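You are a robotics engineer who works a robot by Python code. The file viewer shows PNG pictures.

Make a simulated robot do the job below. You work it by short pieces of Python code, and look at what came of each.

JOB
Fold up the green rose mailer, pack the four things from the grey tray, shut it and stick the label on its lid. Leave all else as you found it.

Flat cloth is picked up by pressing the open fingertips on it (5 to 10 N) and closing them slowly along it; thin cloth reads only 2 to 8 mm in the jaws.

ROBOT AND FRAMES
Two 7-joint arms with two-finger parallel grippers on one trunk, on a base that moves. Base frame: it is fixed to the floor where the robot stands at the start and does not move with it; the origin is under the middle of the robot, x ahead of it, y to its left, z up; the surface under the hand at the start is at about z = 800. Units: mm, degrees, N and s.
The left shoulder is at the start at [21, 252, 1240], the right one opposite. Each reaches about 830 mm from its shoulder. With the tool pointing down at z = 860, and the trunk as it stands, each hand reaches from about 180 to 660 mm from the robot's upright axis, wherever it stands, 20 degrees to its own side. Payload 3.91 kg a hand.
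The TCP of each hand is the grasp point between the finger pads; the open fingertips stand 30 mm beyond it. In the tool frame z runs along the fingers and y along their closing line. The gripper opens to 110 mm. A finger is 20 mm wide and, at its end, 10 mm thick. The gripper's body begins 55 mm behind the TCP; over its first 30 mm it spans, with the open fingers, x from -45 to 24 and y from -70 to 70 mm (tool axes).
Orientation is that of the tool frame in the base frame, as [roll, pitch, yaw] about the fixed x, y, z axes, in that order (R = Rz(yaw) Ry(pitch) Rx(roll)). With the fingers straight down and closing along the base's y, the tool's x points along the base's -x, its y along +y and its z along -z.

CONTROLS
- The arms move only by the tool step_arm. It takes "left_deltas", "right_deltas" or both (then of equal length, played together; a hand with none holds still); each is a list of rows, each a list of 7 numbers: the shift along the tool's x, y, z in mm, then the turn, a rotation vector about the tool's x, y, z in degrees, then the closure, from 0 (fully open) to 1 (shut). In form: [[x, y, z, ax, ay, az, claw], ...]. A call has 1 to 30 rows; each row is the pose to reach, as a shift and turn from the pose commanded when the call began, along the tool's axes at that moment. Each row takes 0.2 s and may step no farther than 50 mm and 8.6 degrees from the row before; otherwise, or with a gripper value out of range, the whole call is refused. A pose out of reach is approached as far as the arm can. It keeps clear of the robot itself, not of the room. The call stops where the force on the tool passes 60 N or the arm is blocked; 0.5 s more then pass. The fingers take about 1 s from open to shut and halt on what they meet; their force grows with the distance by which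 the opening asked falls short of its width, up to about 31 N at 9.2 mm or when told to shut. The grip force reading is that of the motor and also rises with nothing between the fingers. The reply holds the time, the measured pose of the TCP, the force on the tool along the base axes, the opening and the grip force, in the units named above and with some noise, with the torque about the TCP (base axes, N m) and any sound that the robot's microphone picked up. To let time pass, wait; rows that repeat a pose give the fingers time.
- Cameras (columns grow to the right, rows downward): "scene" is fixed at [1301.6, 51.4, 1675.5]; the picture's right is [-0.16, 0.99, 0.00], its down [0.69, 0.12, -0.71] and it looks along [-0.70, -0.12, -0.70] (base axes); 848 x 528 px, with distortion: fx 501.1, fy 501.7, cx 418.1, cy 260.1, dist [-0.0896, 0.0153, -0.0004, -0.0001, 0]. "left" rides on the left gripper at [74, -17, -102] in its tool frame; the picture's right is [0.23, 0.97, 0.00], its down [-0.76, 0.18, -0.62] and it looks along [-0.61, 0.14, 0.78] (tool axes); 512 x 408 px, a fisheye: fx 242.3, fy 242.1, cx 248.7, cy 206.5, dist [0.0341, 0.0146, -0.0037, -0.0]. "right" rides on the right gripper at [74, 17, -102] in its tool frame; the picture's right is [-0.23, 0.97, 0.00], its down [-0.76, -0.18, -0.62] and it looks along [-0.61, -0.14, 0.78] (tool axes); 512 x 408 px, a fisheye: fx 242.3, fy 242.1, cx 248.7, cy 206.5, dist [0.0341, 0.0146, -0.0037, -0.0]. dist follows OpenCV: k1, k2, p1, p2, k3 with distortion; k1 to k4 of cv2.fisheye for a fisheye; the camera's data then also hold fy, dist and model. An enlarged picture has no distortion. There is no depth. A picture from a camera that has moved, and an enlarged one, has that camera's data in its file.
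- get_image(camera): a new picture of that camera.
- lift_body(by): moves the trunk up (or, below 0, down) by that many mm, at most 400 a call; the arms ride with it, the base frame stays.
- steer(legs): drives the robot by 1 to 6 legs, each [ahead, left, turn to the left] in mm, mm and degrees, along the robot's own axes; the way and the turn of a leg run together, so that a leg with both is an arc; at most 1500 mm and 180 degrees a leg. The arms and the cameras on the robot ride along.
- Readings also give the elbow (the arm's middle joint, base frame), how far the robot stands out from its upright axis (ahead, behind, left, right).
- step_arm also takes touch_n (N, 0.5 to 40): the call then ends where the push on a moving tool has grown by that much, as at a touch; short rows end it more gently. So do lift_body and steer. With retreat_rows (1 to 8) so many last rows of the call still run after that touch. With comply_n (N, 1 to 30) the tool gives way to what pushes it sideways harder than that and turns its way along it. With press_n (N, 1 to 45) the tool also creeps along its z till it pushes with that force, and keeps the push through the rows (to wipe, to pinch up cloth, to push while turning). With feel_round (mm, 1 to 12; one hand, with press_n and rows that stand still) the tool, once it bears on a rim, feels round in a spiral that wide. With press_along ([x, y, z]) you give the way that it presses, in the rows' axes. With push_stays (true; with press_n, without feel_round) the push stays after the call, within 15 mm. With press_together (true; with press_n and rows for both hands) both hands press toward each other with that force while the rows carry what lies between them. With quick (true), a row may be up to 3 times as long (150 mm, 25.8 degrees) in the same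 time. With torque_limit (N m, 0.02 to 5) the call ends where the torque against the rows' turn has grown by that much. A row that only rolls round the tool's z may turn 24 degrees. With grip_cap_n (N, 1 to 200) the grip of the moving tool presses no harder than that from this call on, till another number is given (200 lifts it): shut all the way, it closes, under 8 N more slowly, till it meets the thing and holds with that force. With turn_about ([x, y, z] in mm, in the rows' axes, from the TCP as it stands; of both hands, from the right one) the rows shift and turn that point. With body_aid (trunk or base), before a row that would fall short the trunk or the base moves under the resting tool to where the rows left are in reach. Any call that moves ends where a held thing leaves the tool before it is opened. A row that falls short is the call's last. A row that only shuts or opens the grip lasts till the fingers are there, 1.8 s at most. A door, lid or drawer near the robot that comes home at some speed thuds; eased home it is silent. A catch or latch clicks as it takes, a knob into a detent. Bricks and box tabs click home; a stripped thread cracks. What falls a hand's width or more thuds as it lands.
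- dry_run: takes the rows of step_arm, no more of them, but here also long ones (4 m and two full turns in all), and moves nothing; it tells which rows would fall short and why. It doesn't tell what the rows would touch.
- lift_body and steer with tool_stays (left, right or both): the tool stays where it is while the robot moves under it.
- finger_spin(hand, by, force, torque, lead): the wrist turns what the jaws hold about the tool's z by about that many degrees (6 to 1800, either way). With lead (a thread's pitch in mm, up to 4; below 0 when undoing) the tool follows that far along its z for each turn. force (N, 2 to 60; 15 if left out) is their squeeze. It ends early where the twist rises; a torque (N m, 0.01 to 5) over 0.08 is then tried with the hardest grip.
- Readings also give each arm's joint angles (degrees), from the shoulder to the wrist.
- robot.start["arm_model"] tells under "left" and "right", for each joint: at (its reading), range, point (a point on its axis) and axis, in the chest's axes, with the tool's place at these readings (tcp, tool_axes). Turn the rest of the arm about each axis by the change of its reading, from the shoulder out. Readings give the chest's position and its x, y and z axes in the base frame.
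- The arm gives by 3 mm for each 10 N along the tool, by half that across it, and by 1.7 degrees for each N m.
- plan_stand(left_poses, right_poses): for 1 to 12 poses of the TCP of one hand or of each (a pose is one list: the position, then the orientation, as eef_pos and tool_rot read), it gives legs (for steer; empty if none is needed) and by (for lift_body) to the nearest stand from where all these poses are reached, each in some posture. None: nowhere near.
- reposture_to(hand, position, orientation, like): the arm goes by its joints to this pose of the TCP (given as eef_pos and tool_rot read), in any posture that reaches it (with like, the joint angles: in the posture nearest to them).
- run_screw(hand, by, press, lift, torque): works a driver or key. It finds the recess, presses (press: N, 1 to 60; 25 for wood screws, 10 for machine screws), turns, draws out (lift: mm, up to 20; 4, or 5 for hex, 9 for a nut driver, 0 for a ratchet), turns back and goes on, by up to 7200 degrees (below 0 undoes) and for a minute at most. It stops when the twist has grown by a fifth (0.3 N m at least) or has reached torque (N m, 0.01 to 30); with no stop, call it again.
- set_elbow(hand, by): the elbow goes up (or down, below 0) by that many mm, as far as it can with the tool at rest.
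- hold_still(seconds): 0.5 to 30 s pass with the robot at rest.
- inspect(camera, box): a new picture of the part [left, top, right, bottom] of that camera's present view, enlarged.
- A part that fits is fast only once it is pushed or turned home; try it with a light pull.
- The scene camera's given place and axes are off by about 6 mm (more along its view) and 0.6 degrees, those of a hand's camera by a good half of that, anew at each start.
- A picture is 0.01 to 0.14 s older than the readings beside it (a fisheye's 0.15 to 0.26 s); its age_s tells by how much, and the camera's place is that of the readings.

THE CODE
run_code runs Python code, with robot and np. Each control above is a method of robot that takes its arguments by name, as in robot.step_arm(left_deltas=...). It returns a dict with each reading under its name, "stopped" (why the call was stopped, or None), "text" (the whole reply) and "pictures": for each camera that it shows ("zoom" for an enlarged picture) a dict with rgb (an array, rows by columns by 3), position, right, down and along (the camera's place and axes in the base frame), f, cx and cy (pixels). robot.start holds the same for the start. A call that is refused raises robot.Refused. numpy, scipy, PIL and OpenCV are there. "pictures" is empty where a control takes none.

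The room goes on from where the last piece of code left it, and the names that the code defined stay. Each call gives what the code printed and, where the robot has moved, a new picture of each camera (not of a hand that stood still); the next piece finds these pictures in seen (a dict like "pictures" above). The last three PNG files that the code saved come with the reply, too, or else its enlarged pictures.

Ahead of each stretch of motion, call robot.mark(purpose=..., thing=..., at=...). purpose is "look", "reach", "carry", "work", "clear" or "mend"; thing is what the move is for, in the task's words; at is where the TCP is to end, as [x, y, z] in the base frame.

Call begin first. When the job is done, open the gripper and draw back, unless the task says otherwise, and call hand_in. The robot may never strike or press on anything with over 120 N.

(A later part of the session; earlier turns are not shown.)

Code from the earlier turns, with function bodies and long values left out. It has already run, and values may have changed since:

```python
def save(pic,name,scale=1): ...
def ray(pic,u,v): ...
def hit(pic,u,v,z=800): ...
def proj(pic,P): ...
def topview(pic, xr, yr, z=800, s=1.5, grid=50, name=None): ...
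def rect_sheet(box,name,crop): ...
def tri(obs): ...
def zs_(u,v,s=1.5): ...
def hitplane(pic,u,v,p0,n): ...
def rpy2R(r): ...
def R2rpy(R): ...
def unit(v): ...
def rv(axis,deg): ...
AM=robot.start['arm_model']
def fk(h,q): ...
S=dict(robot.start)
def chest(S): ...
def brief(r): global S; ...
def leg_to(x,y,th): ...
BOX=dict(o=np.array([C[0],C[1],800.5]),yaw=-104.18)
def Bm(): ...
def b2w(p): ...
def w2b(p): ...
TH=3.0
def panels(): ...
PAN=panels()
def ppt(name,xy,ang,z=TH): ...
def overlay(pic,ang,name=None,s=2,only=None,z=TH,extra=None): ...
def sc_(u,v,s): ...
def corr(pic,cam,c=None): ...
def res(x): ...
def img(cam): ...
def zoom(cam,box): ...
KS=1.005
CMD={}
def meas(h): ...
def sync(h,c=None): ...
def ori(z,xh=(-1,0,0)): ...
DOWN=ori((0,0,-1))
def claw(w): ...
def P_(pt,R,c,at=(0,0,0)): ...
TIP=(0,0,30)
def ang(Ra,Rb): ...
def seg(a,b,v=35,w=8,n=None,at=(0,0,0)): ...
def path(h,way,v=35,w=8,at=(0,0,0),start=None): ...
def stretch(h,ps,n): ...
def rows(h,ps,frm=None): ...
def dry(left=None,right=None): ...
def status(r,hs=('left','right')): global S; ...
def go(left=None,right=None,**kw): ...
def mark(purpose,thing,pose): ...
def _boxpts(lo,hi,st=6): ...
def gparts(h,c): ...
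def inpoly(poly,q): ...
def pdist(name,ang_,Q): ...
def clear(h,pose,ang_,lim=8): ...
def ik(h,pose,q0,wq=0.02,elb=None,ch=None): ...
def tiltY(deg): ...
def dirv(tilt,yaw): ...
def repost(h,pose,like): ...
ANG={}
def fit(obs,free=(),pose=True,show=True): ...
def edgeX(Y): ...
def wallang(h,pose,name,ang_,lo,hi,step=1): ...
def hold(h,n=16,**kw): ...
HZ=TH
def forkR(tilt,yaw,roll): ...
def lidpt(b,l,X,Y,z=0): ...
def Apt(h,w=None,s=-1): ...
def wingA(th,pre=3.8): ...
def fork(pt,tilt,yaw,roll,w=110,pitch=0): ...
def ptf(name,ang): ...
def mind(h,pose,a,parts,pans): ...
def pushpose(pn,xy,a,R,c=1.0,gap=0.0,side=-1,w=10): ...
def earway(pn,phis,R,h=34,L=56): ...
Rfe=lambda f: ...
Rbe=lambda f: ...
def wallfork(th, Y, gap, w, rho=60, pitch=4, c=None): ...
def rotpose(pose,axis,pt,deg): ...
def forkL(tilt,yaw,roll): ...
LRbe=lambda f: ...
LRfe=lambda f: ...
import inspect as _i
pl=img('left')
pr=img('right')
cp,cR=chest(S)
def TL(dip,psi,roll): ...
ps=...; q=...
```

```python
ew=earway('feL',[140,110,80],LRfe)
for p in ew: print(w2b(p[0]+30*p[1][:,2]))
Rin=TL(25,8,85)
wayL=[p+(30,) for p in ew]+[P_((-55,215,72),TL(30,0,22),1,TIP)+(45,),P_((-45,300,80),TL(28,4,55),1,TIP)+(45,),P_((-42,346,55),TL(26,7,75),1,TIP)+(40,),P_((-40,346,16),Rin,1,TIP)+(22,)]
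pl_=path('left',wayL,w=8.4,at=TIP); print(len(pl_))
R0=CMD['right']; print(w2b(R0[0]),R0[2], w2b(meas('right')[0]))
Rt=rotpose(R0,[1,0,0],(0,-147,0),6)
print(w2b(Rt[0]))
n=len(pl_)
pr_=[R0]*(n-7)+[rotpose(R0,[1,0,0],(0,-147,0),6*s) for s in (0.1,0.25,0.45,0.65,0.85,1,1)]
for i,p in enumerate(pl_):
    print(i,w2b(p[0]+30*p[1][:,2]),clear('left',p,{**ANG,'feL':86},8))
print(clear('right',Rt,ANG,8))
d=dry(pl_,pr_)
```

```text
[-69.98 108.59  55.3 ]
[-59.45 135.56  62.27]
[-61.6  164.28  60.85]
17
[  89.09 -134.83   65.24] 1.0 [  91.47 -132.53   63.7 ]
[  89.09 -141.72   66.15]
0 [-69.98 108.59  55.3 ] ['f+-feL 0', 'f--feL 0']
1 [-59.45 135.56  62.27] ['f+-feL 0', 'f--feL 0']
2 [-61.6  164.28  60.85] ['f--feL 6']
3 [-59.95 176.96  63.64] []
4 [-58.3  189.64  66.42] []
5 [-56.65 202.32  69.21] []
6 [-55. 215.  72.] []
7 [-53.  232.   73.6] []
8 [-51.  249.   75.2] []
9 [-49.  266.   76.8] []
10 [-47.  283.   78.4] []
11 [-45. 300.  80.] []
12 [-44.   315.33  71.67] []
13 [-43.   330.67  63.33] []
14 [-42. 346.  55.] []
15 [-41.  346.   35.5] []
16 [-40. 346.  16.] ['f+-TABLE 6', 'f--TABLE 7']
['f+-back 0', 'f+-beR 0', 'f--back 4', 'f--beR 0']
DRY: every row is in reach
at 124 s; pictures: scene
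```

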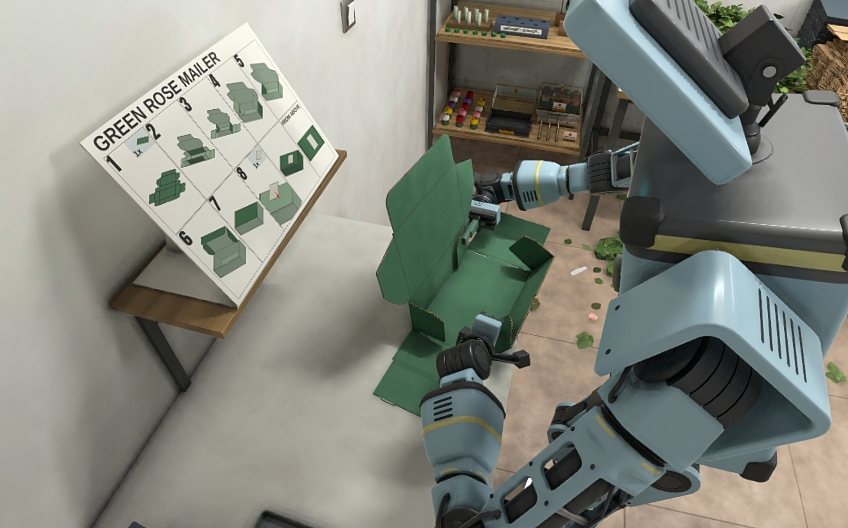

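```python
print(np.array(S['right_contact_force'])@Bm(), S['right_grip_force'])
mark('reach','left side flap of the mailer',pl_[-1])
r=go(pl_,pr_)
ps=img('scene'); pl=img('left'); pr=img('right')
zs=zoom('scene',[340,260,580,440]); save(zs,'z1.png',1); save(pl,'z2.png',2)
```

```text
[ 0.71 -0.81  4.4 ] 24.0
t=127.9 stopped: None {"left joints allow a turn about the tool's z of": [250.0, -120.0], "right joints allow a turn about the tool's z of": [110.0, -250.0]}
   left tcp(box) [-43.85 373.25  30.5 ] tip [-40.12 346.3   17.86] F(box) [0.34 0.54 0.1 ] w 0.3 g 23.0 dev [-0.07  0.32  1.82] 0.2 q [ 35.  64. -63.  95. 143. -46.  63.]
   right tcp(box) [  90.75 -139.56   62.5 ] tip [  90.21 -109.59   63.76] F(box) [-0.19 -0.07  0.1 ] w 8.0 g 24.3 dev [ 1.66  2.16 -3.65] 0.6 q [ 37.  37. -34.  54. 142. -88.  72.]
at 128 s; pictures: scene, right, left, z1.png, z2.png
```

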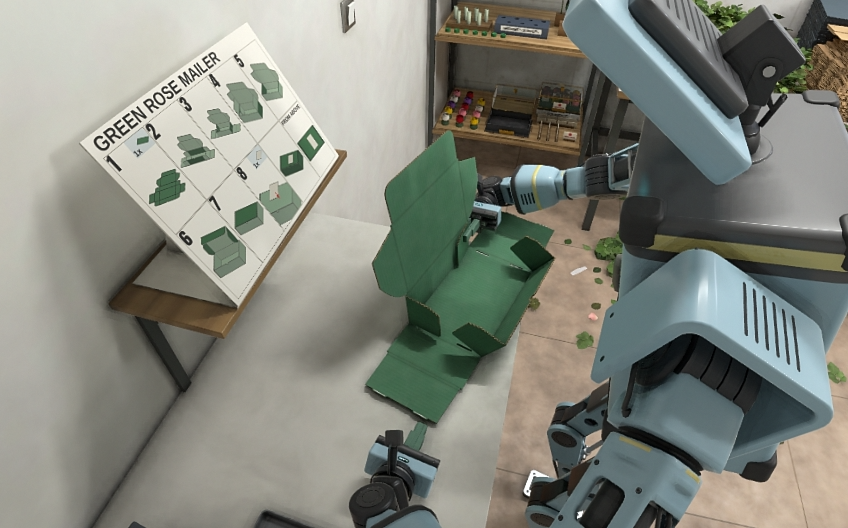

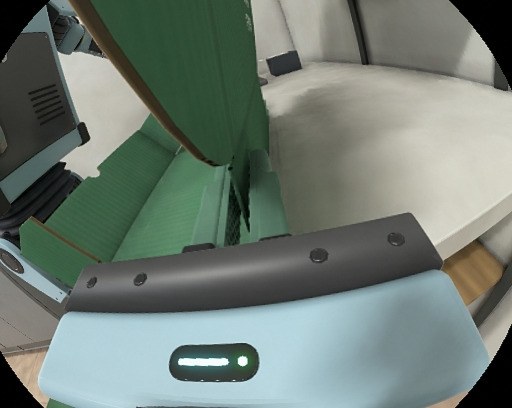

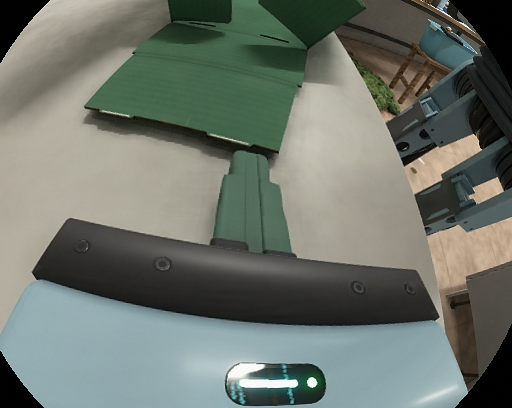

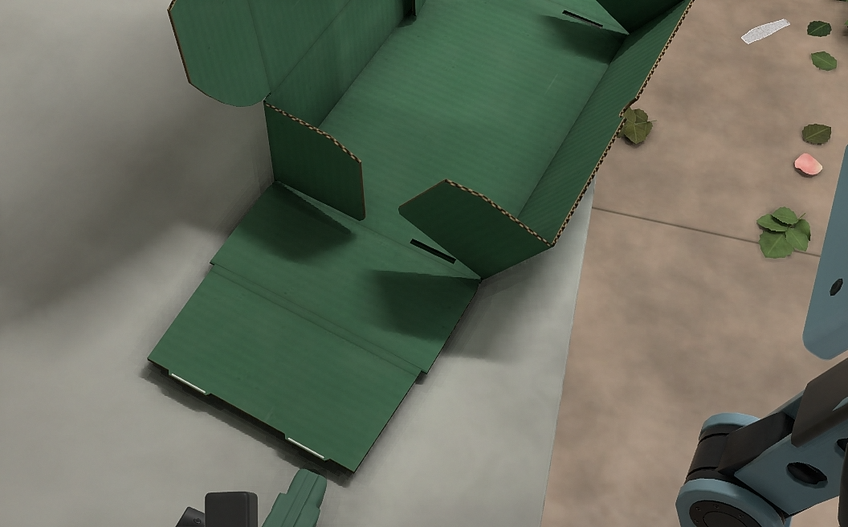

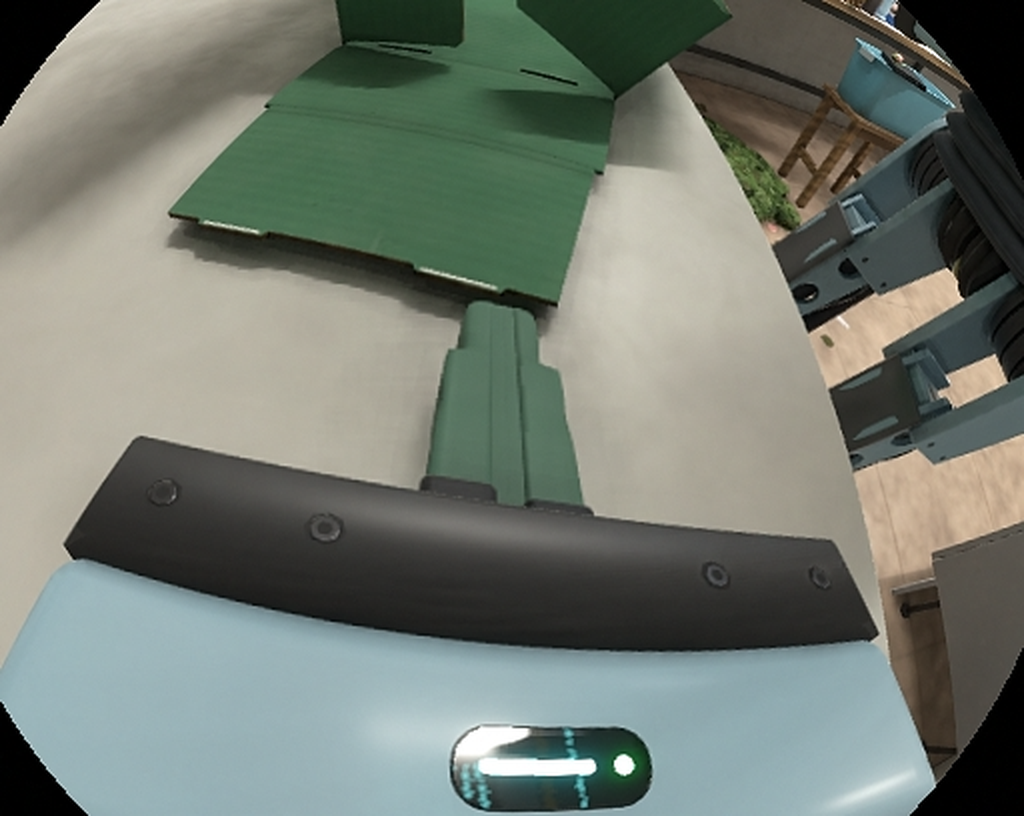

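```python
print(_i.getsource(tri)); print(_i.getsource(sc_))
for a,b in [((148,358),(169,213)),((353,470),(557,302)),((275,181),(343,44)),((480,279),(614,97)),((210,263),(265,106)),((426,375),(603,172))]:
    P=tri([(zs,a),(pl,sc_(*b,2))]); print(P if not isinstance(P,tuple) else (w2b(P[0]),P[1]))
```

```text
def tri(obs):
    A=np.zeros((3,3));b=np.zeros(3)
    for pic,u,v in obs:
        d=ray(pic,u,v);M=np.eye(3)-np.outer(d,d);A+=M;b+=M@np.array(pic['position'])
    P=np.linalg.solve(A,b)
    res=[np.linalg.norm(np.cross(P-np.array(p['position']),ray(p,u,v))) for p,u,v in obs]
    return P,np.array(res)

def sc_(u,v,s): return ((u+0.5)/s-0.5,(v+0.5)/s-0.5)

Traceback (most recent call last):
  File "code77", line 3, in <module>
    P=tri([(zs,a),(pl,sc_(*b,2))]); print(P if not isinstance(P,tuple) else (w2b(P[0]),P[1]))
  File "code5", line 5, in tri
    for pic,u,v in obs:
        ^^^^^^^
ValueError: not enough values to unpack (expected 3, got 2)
at 128 s; pictures: none, as the robot has not moved
```

```python
def T2(*obs):
    P,res=tri([(p,*uv) for p,uv in obs]); return w2b(P),res
for a,b in [((148,358),(169,213)),((353,470),(557,302)),((275,181),(343,44)),((480,279),(614,97)),((210,263),(265,106)),((426,375),(603,172))]:
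    print(T2((zs,a),(pl,sc_(*b,2))))
save(pr,'z1.png',2)
```

```text
(array([ 99.72, 315.59,  11.61]), array([0.58, 0.58]))
(array([-61.4 , 324.67,  14.29]), array([0.38, 0.38]))
(array([ 97.25, 138.62,   9.19]), array([0.47, 0.47]))
(array([-75.92, 149.14,  11.52]), array([0.26, 0.26]))
(array([102.38, 227.29,  10.1 ]), array([0.61, 0.61]))
(array([-73.38, 238.74,  13.19]), array([1.13, 1.13]))
at 128 s; pictures: z1.png
```

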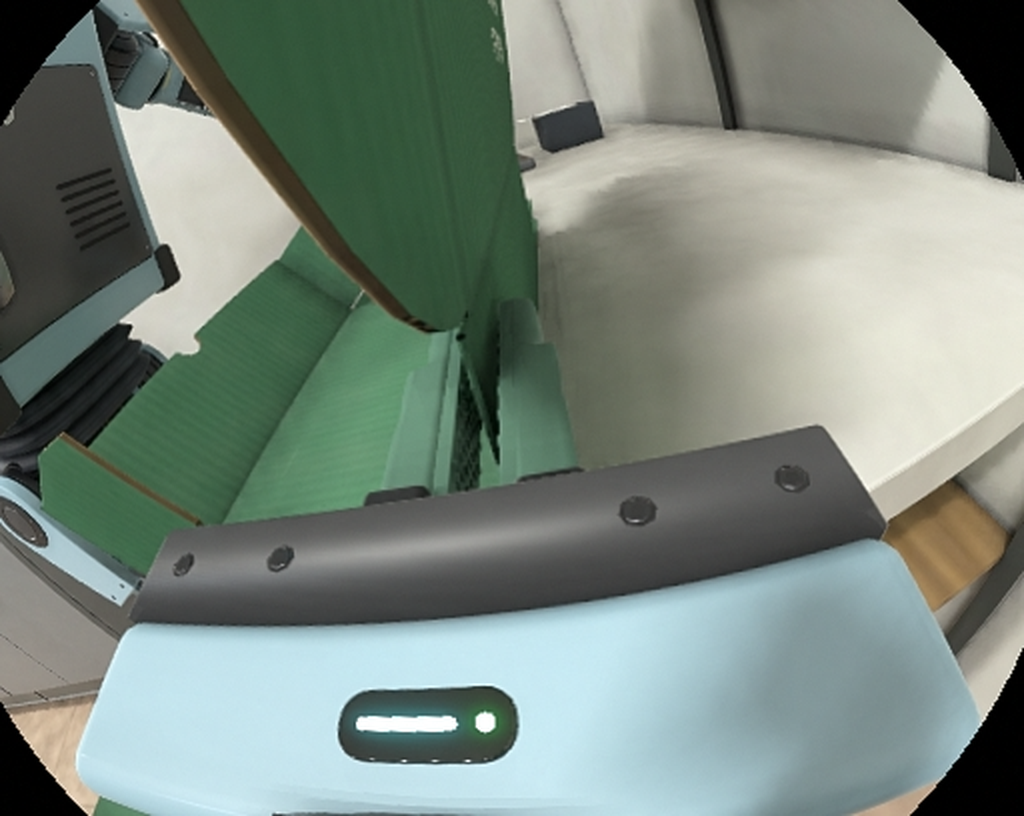

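```python
def ptf(name,ang):
    par,hp,ax,_=PAN[name]
    if par is None:
        Ri=rv([0,-1,0],ang.get('pitch',0)); p=np.array([-87.4,0,0]); t=p-Ri@p
        Rr=rv([1,0,0],ang.get('roll',0)); p2=np.array([0,-147.,0]); return Rr@Ri, Rr@t+p2-Rr@p2+np.array([0,0,ang.get('dz',0)])
    R,t=ptf(par,ang); Ri=rv([ax[0],ax[1],0],ang.get(name,0)); p=np.array([hp[0],hp[1],HZ])
    return R@Ri, R@(p-Ri@p)+t
zs2=zoom('scene',[360,120,600,360]); save(zs2,'z1.png',2)
print(zs2['rgb'].shape, {k:S[k] for k in S if 'torque' in k})
r=robot.hold_still(seconds=0.5) if False else None
```

```text
(527, 848, 3) {'left_ft_torque': [0.02, -0.05, 0.02], 'right_ft_torque': [0.06, 0.16, 0.01]}
at 128 s; pictures: z1.png
```

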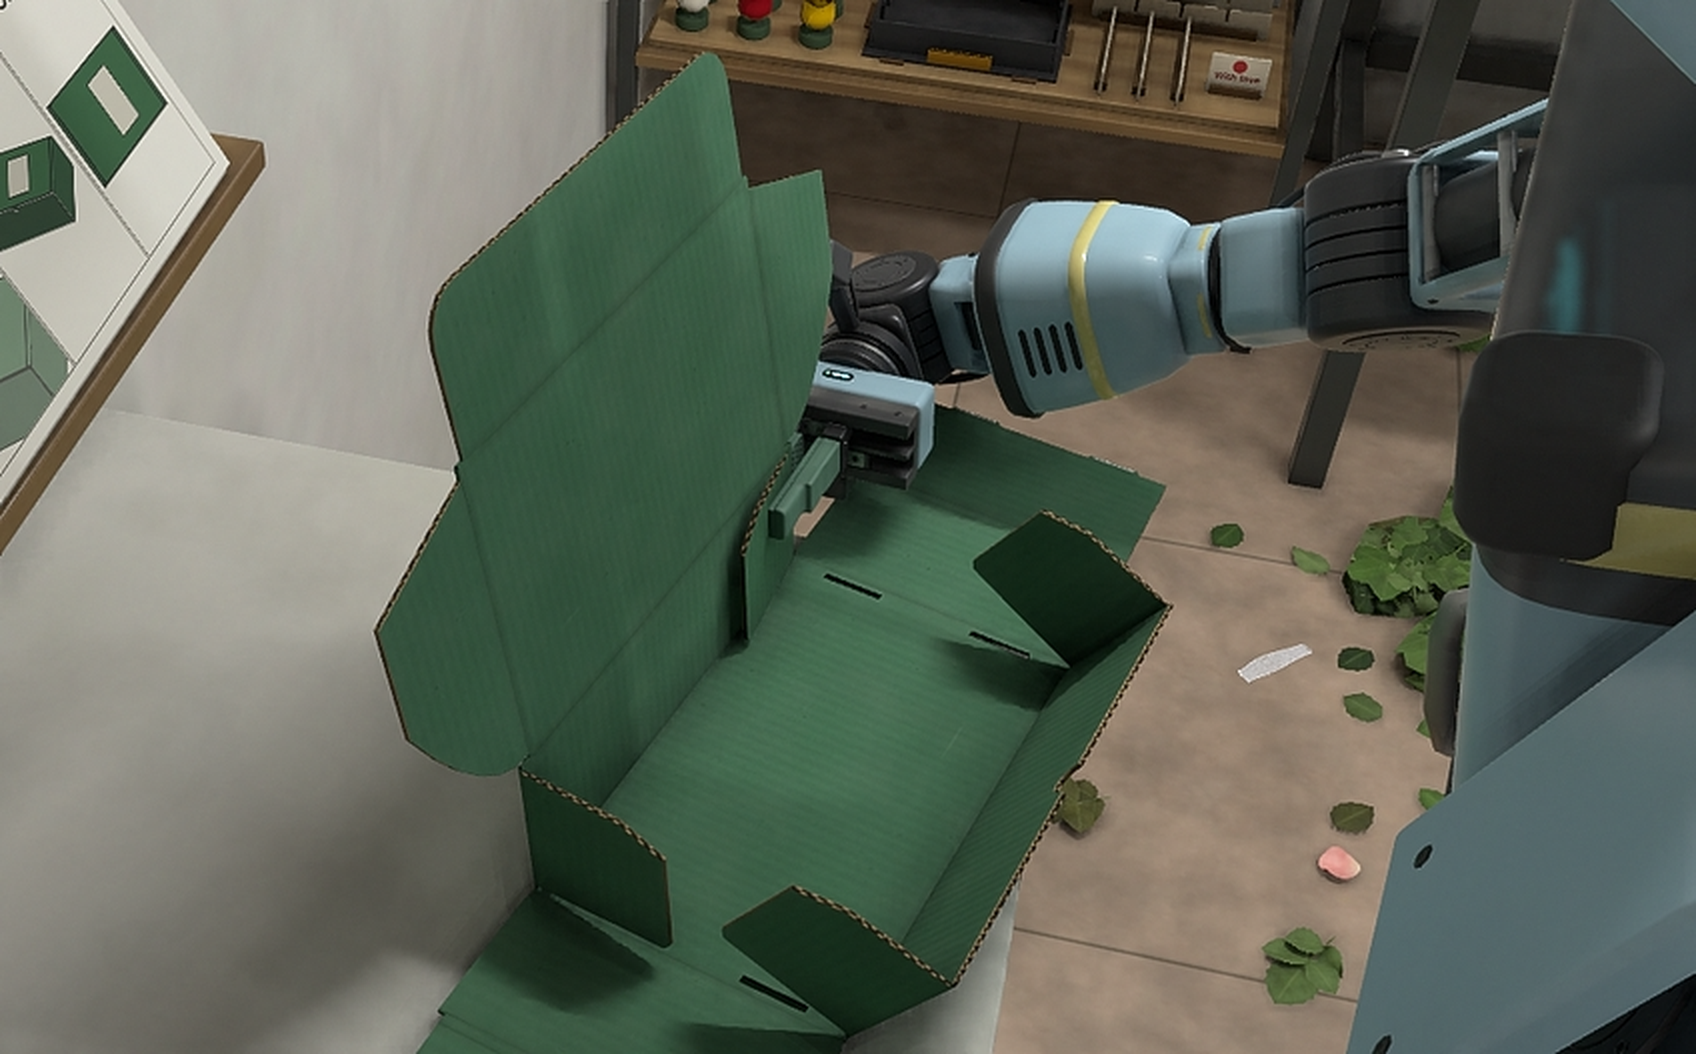

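```python
s2=lambda u,v: sc_(u,v,2)
obs=[(zs2,'base',(-87,146.5),s2(846,1036)),(zs2,'base',(87,146.5),s2(537,888)),(zs2,'base',(-87,-146.5),s2(1068,668)),
(zs2,'front',(-171,144.5),s2(955,985),1.5),(zs2,'front',(-171,-144.5),s2(1170,604),1.5),(zs2,'back',(173,144.5),s2(521,768),1.5),
(zs2,'feL',(-165,201.5),s2(793,887),1.5),(zs2,'feL',(-153,226.5),s2(724,930),1.5),(zs2,'beL',(166.4,201.5),s2(665,860),1.5),(zs2,'beL',(93.3,226.5),s2(669,943),1.5),
(zs2,'iR',(-80.5,-322),s2(1165,487)),(zs2,'lid',(342,137.5),s2(457,468),1.5),
(zs,'iL',(80.5,322),(148,358)),(zs,'iL',(-80.5,322),(353,470)),(pl,'iL',(80.5,322),s2(169,213)),(pl,'iL',(-80.5,322),s2(557,302)),(pl,'base',(87,146.5),s2(343,44)),(pl,'base',(-87,146.5),s2(614,97)),
(pr,'front',(-171,-144.5),s2(40,452),1.5),(pr,'front',(-171,144.5),s2(279,261),1.5),(pr,'iR',(-80.5,-322),s2(0,0))][:-1]
ANG['feL']=85
oldB={'o':BOX['o'].copy(),'yaw':BOX['yaw']}
fit(obs,free=['roll','pitch','dz','front','back','lid','feL','beL','oL','oR'])
print(np.array(S['right_ft_torque'])@Bm(), w2b(meas('right')[0]), Bm().T@meas('right')[1])
overlay(zs2,ANG,'z1.png',2); overlay(pr,ANG,'z2.png',2)
```

```text
shift [2.92 0.33] dyaw -2.93 {'roll': np.float64(-0.3), 'pitch': np.float64(0.9), 'dz': np.float64(9.4), 'front': np.float64(66.8), 'back': np.float64(93.3), 'lid': np.float64(-19.5), 'feL': np.float64(75.1), 'beL': np.float64(91.8), 'oL': np.float64(1.4), 'oR': np.float64(-3.0)} res mm [ 2.95  2.47  6.17 10.86 10.81 10.37 19.79 14.21 12.75  6.79  3.2   5.45  2.35  2.68  5.16  2.58  4.16  2.58 12.82 13.45]
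[-0.17 -0.    0.01] [  94.86 -135.22   62.5 ] [[ 0.11  0.99 -0.07]
 [-0.03  0.07  1.  ]
 [ 0.99 -0.11  0.04]]
at 128 s; pictures: z1.png, z2.png
```

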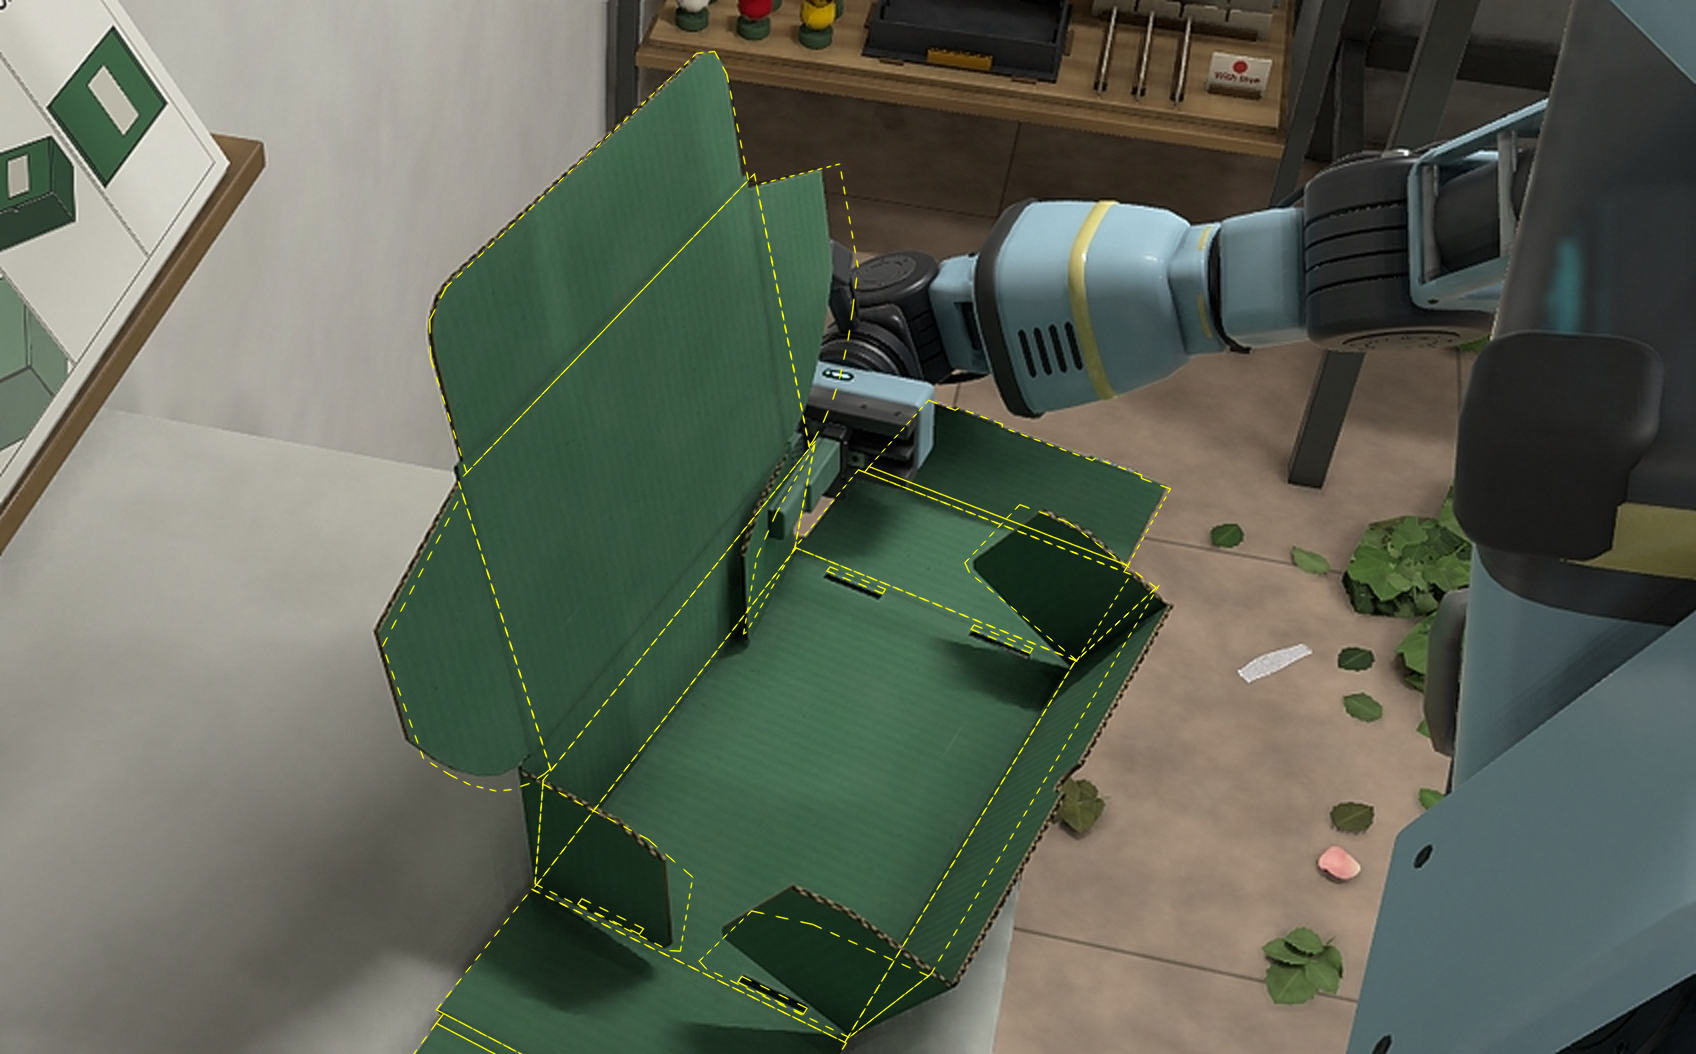

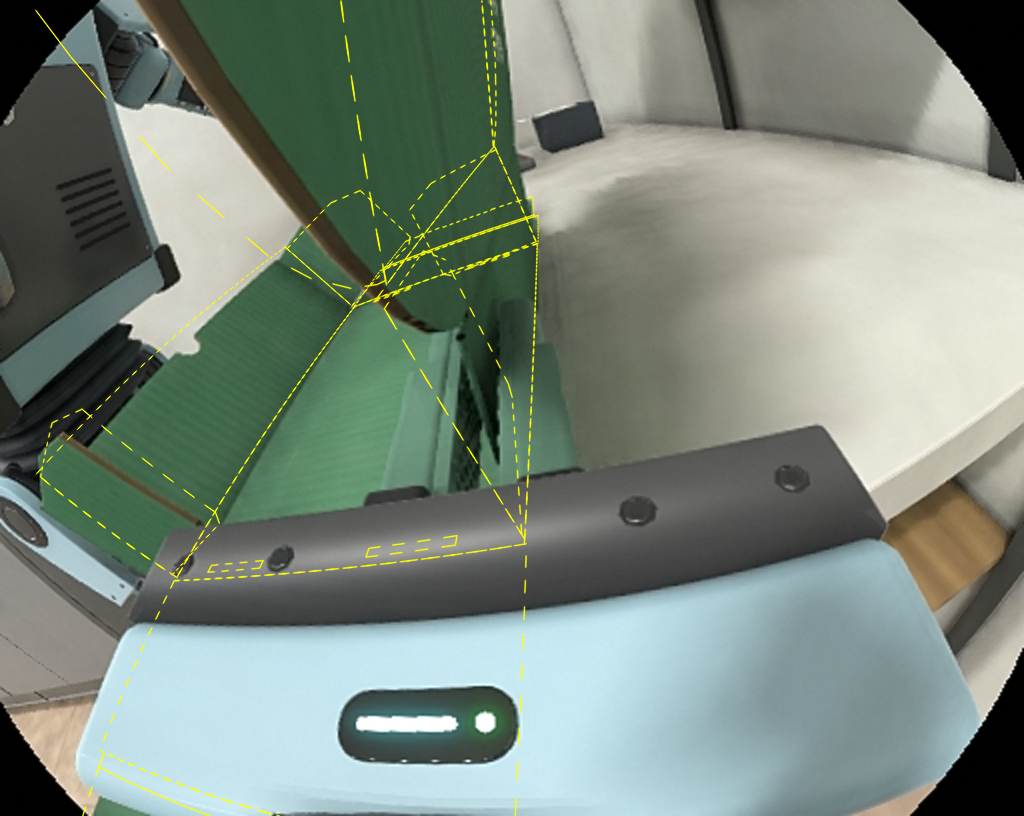

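```python
obs[-2]=(pr,'feR',(-165,-201.5),s2(60,436),1.5)
fit(obs,free=['roll','pitch','dz','front','back','lid','feL','beL','oL','oR','feR'])
print(np.array(S['right_ft_torque'])@Bm(), w2b(meas('right')[0]), Bm().T@meas('right')[1])
overlay(zs2,ANG,'z1.png',2); overlay(pr,ANG,'z2.png',2)
```

```text
shift [ 1.54 -3.61] dyaw 0.01 {'roll': np.float64(1.0), 'pitch': np.float64(0.3), 'dz': np.float64(0.3), 'front': np.float64(65.5), 'back': np.float64(93.8), 'lid': np.float64(-20.9), 'feL': np.float64(72.3), 'beL': np.float64(90.6), 'oL': np.float64(-0.1), 'oR': np.float64(0.3), 'feR': np.float64(94.6)} res mm [ 1.13  1.71  2.68 10.89  8.27 11.34 20.07 15.52 13.05  6.8   2.41  2.49  1.59  1.09  2.03  2.29  2.66  2.78  3.09  8.94]
[-0.17 -0.    0.01] [  93.28 -131.63   62.5 ] [[ 0.11  0.99 -0.07]
 [-0.03  0.07  1.  ]
 [ 0.99 -0.11  0.04]]
at 128 s; pictures: z1.png, z2.png
```

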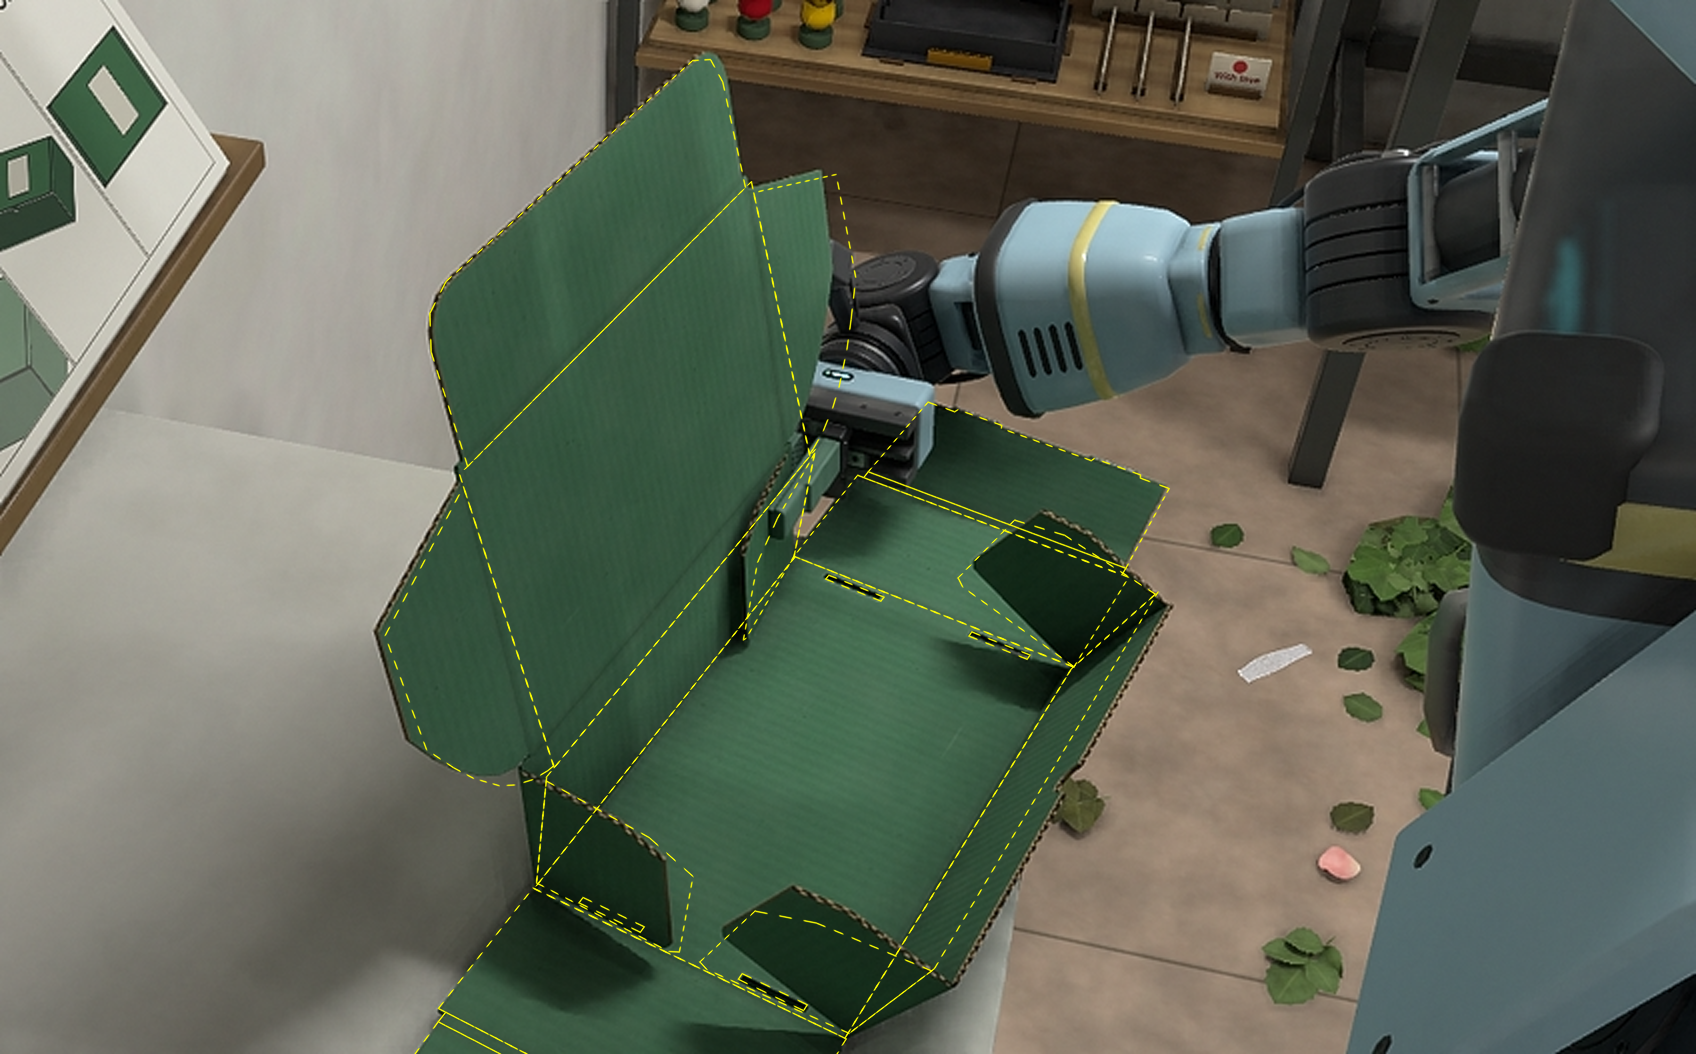

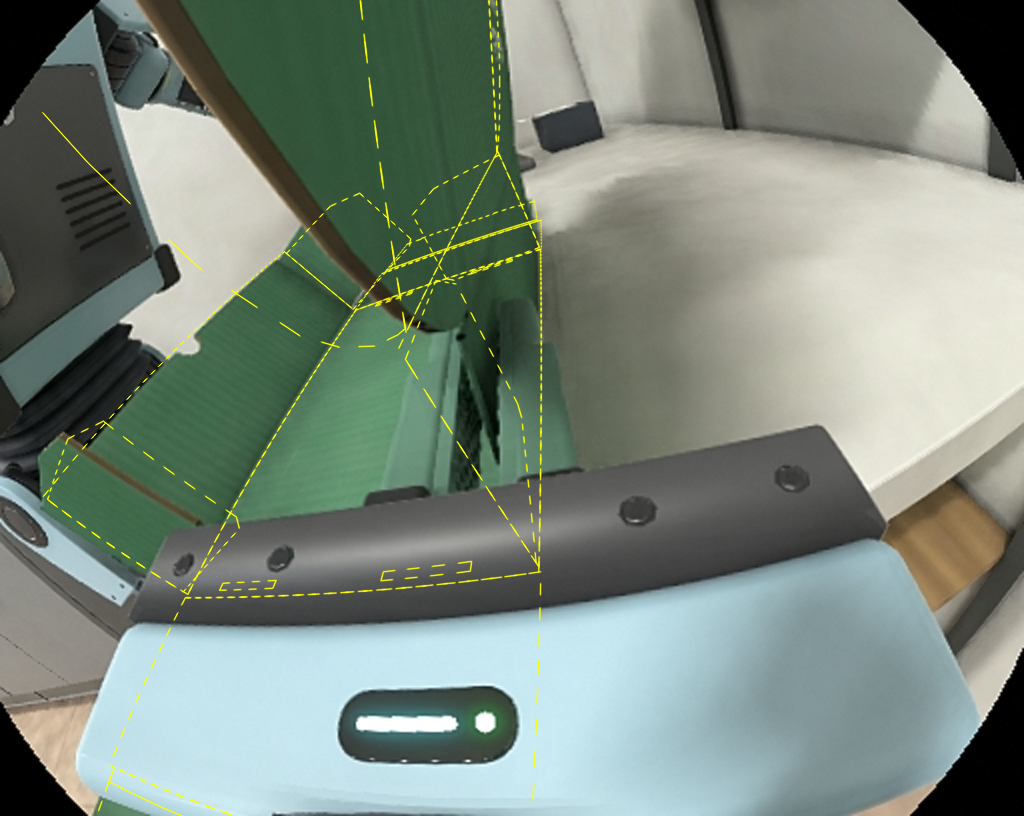

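```python
obs[6]=(zs2,'feL',(-153,226.5),s2(793,887),1.5); obs[7]=(zs2,'feL',(-90.5,225.5),s2(724,930),1.5); obs[8]=(zs2,'beL',(154.5,226.5),s2(665,860),1.5); obs[9]=(zs2,'beL',(90.5,225.5),s2(669,943),1.5)
obs[-2]=(pr,'feR',(-153,-226.5),s2(62,436),1.5)
fit(obs,free=['roll','pitch','dz','front','back','lid','feL','beL','oL','oR','feR'])
print(np.array(S['right_ft_torque'])@Bm(), w2b(meas('right')[0]), Bm().T@meas('right')[1])
overlay(zs2,ANG,'z1.png',2)
```

```text
shift [ 0.37 -0.24] dyaw 0.37 {'roll': np.float64(1.1), 'pitch': np.float64(0.1), 'dz': np.float64(-0.2), 'front': np.float64(58.2), 'back': np.float64(84.7), 'lid': np.float64(-6.6), 'feL': np.float64(84.6), 'beL': np.float64(86.7), 'oL': np.float64(-0.1), 'oR': np.float64(0.3), 'feR': np.float64(88.5)} res mm [0.31 1.49 2.28 0.73 1.44 1.59 1.22 1.33 1.11 2.01 0.01 0.05 0.42 0.93 1.   0.91 2.27 2.1  0.74 2.03]
[-0.17 -0.    0.01] [  92.08 -131.98   62.5 ] [[ 0.11  0.99 -0.06]
 [-0.04  0.07  1.  ]
 [ 0.99 -0.11  0.04]]
at 128 s; pictures: z1.png
```

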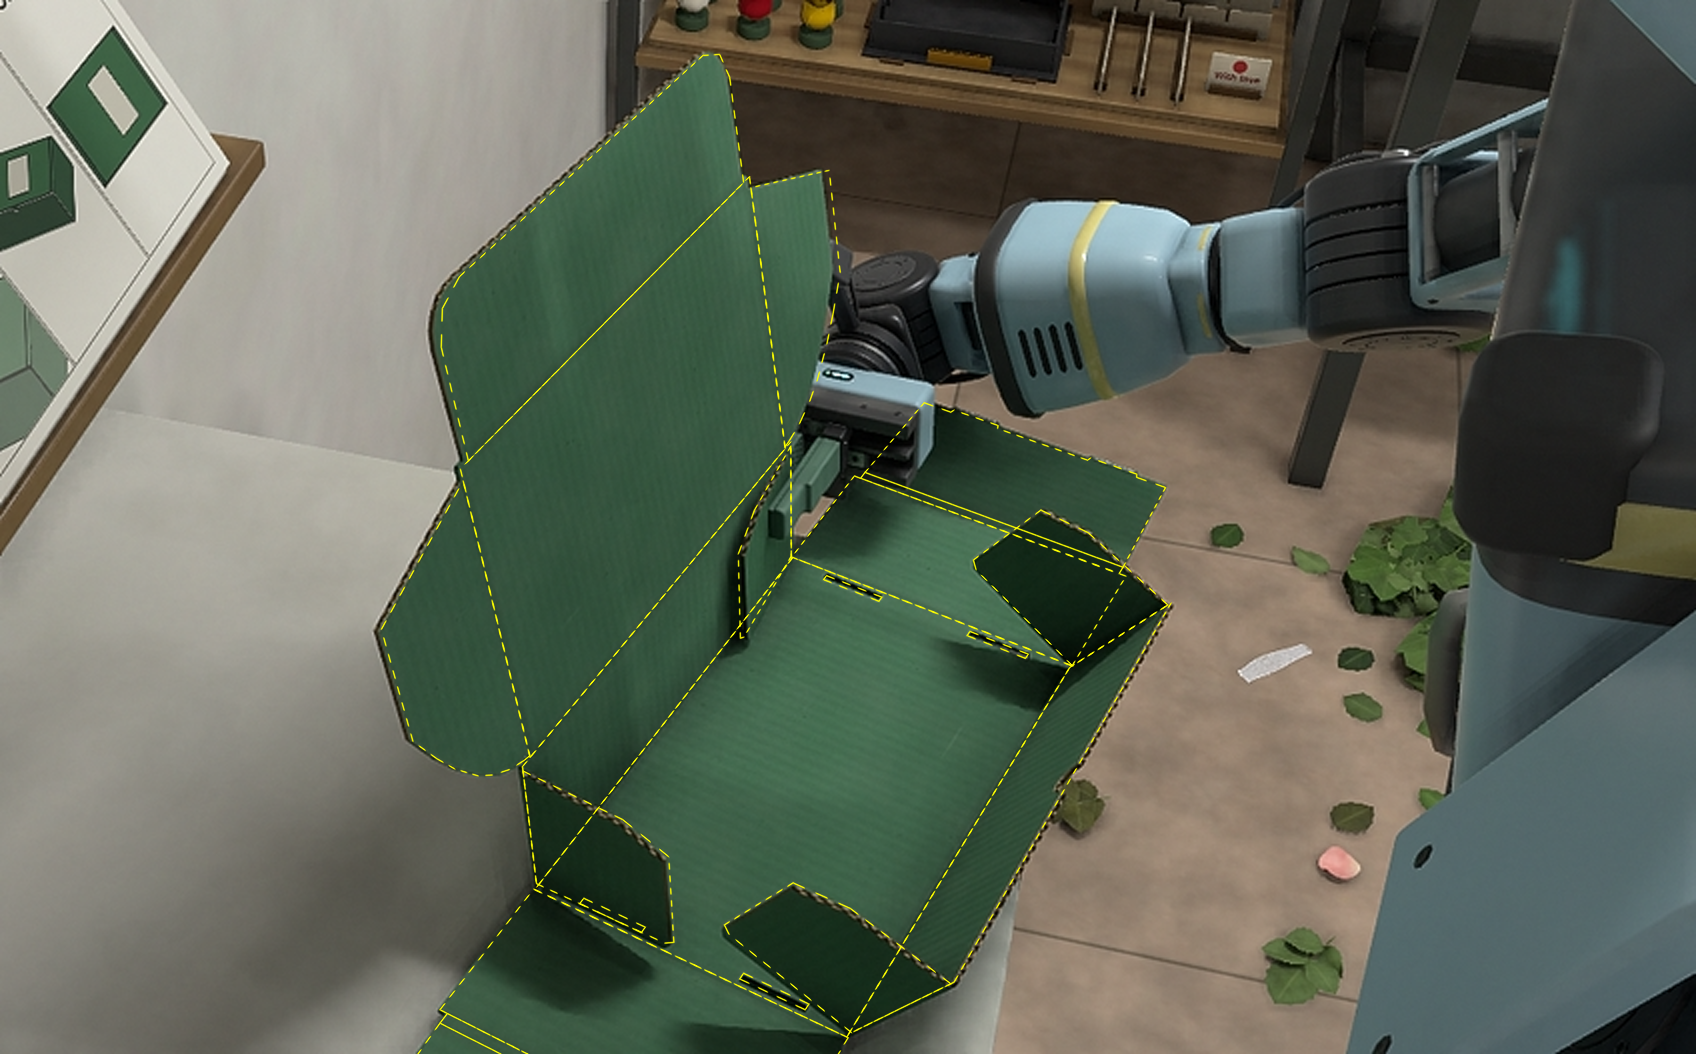

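```python
sync('right'); R0=CMD['right']
pr_=[rotpose(R0,[1,0,0],(0,-147,0),4.0*s) for s in (0.08,0.2,0.35,0.5,0.65,0.8,0.93,1)]
pr_=[(p+np.array([0,0,0.8*(i+1)/8]),R,c) for i,(p,R,c) in enumerate(pr_)]
mark('work','tip the mailer to raise its left side flap',pr_[-1])
r=go(None,pr_,grip_cap_n=31)
print(np.array(S['right_ft_torque'])@Bm())
pl=img('left'); zs=zoom('scene',[340,260,580,440]); save(zs,'z1.png',1); save(pl,'z2.png',2)
```

```text
t=129.9 stopped: None {"right joints allow a turn about the tool's z of": [110.0, -250.0]}
   right tcp(box) [  91.24 -137.7    63.1 ] tip [  89.44 -107.95   66.52] F(box) [-0.04 -0.45  0.8 ] w 8.0 g 24.5 dev [-0.83 -1.32 -1.1 ] 0.2 q [ 38.  35. -33.  49. 144. -93.  70.]
[-0.25  0.04  0.  ]
at 130 s; pictures: scene, right, z1.png, z2.png
```

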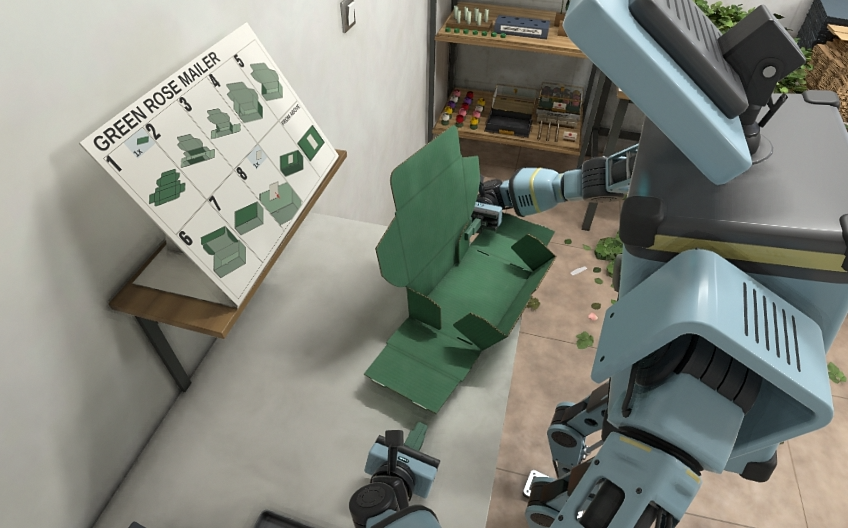

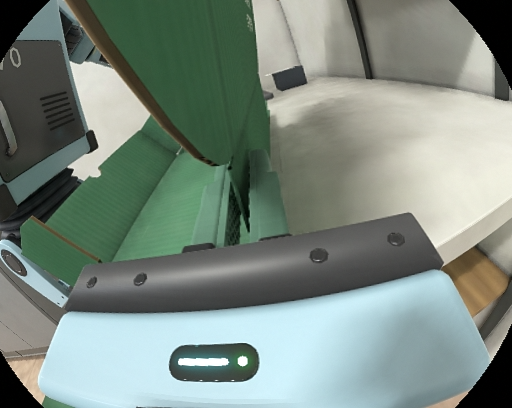

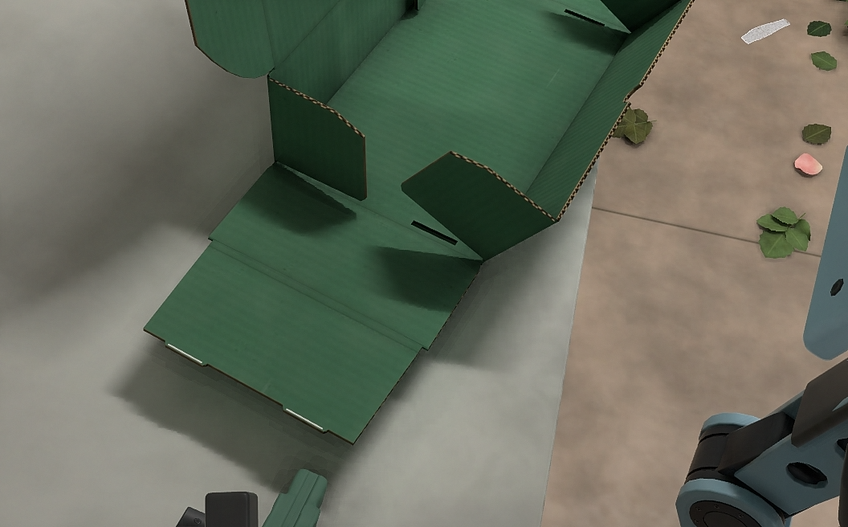

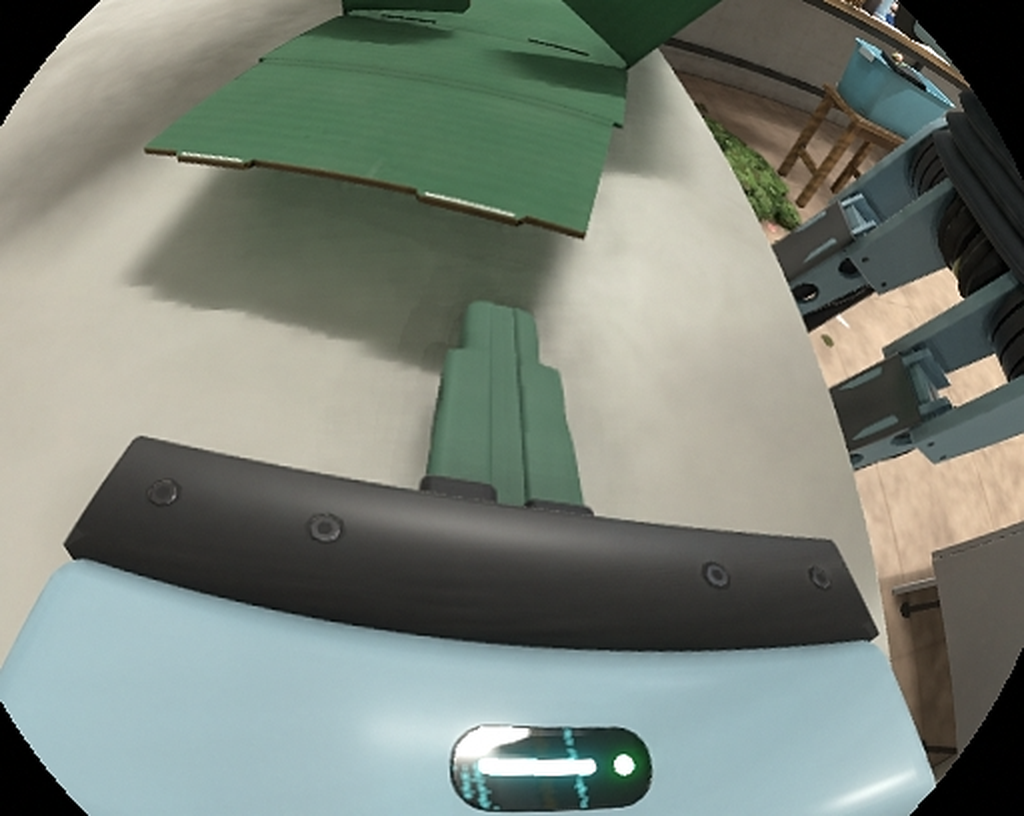

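```python
obs=[(zs,'iL',(80.5,322),(144,329)),(zs,'iL',(-80.5,322),(353,442)),(zs,'base',(87,146.5),(276,163)),(zs,'base',(-87,146.5),(482,260)),(zs,'front',(-171,144.5),(556,221),1.5),(zs,'back',(173,144.5),(268,76),1.5),
(pl,'iL',(80.5,322),s2(145,149)),(pl,'iL',(-80.5,322),s2(585,232)),(pl,'base',(87,146.5),s2(344,11)),(pl,'base',(-87,146.5),s2(627,67))]
ANG['dz']=0; ANG['pitch']=0
fit(obs,free=['roll','oL'])
Rm=meas('right'); print(w2b(Rm[0]),Bm().T@Rm[1]); print(w2b(CMD['left'][0]+30*CMD['left'][1][:,2]))
roll0=ANG['roll']
A0={**ANG,'roll':0,'oL':0}
def Rlift(f): return TL(np.interp(f,[0,30,65],[25,22,15]),np.interp(f,[0,30,65],[10,14,25]),np.interp(f,[0,20,65],[85,78,50]))
way=[P_((-50,297,16),Rlift(0),1,TIP)+(26,)]
pl_=path('left',way,at=TIP); n0=len(pl_)
rl=[roll0*0.85,roll0*0.55,roll0*0.25,0,0,0,0,0,0]
fs=[7,15,24,33,41,49,56,61,65]
for f,ro in zip(fs,rl):
    pl_.append(pushpose('iL',(-52,np.interp(f,[7,30],[296,288])),{**A0,'oL':f,'roll':ro},Rlift(f)))
for i,p in enumerate(pl_):
    a={**A0,'oL':fs[i-n0],'roll':rl[i-n0]} if i>=n0 else ANG
    print(i,w2b(p[0]+30*p[1][:,2]),clear('left',p,a,6))
sync('right'); R0=CMD['right']
Rend=P_((92.3,-132,62.5),rv([0,1,0],5.0)@ori((0,np.cos(np.radians(5)),-np.sin(np.radians(5))),(0,0,1)),1)
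print(Bm().T@Rend[1], ang(Rend[1],R0[1]))
pr_=[R0]*n0+seg(R0,Rend,n=6)+[Rend]*3
print(clear('right',Rend,{**A0,'back':85},12))
d=dry(pl_,pr_)
```

```text
shift [-1.81  0.3 ] dyaw -0.51 {'roll': np.float64(5.3), 'oL': np.float64(-0.9)} res mm [1.03 1.5  0.75 2.09 3.54 2.47 2.1  1.73 3.16 1.8 ]
[  94.27 -137.18   63.1 ] [[ 0.11  0.99 -0.07]
 [-0.11  0.08  0.99]
 [ 0.99 -0.1   0.11]]
[-61.38 346.45  16.  ]
0 [-55.69 321.73  16.  ] []
1 [-50. 297.  16.] ['f+-iL 1', 'f--iL 1']
2 [-52.   294.58  42.38] ['f+-iL 0', 'f--iL 0']
3 [-52.   289.92  49.48] ['f+-iL 0', 'f--iL 0']
4 [-52.   282.38  57.86] ['f+-iL 2', 'f--iL 0']
5 [-52.   273.26  67.39] ['f+-iL 2', 'f--iL 0']
6 [-52.   262.86  84.55] ['f+-iL 2', 'f--iL 0']
7 [-52.   249.85 100.32] ['f+-iL 2', 'f--iL 0']
8 [-52.   236.49 112.59] ['f+-iL 2', 'f--iL 0']
9 [-52.   225.93 120.33] ['f+-iL 1', 'f--iL 0']
10 [-52.   216.94 125.81] ['f+-iL 1', 'f--iL 0']
[[ 0.09  1.   -0.01]
 [ 0.09 -0.    1.  ]
 [ 0.99 -0.09 -0.09]] 12.095969116279502
['f+-back 0', 'f+-beR 0', 'f--back 0', 'f--beR 0', 'cam-wR 2']
DRY: every row is in reach
at 130 s; pictures: scene
```

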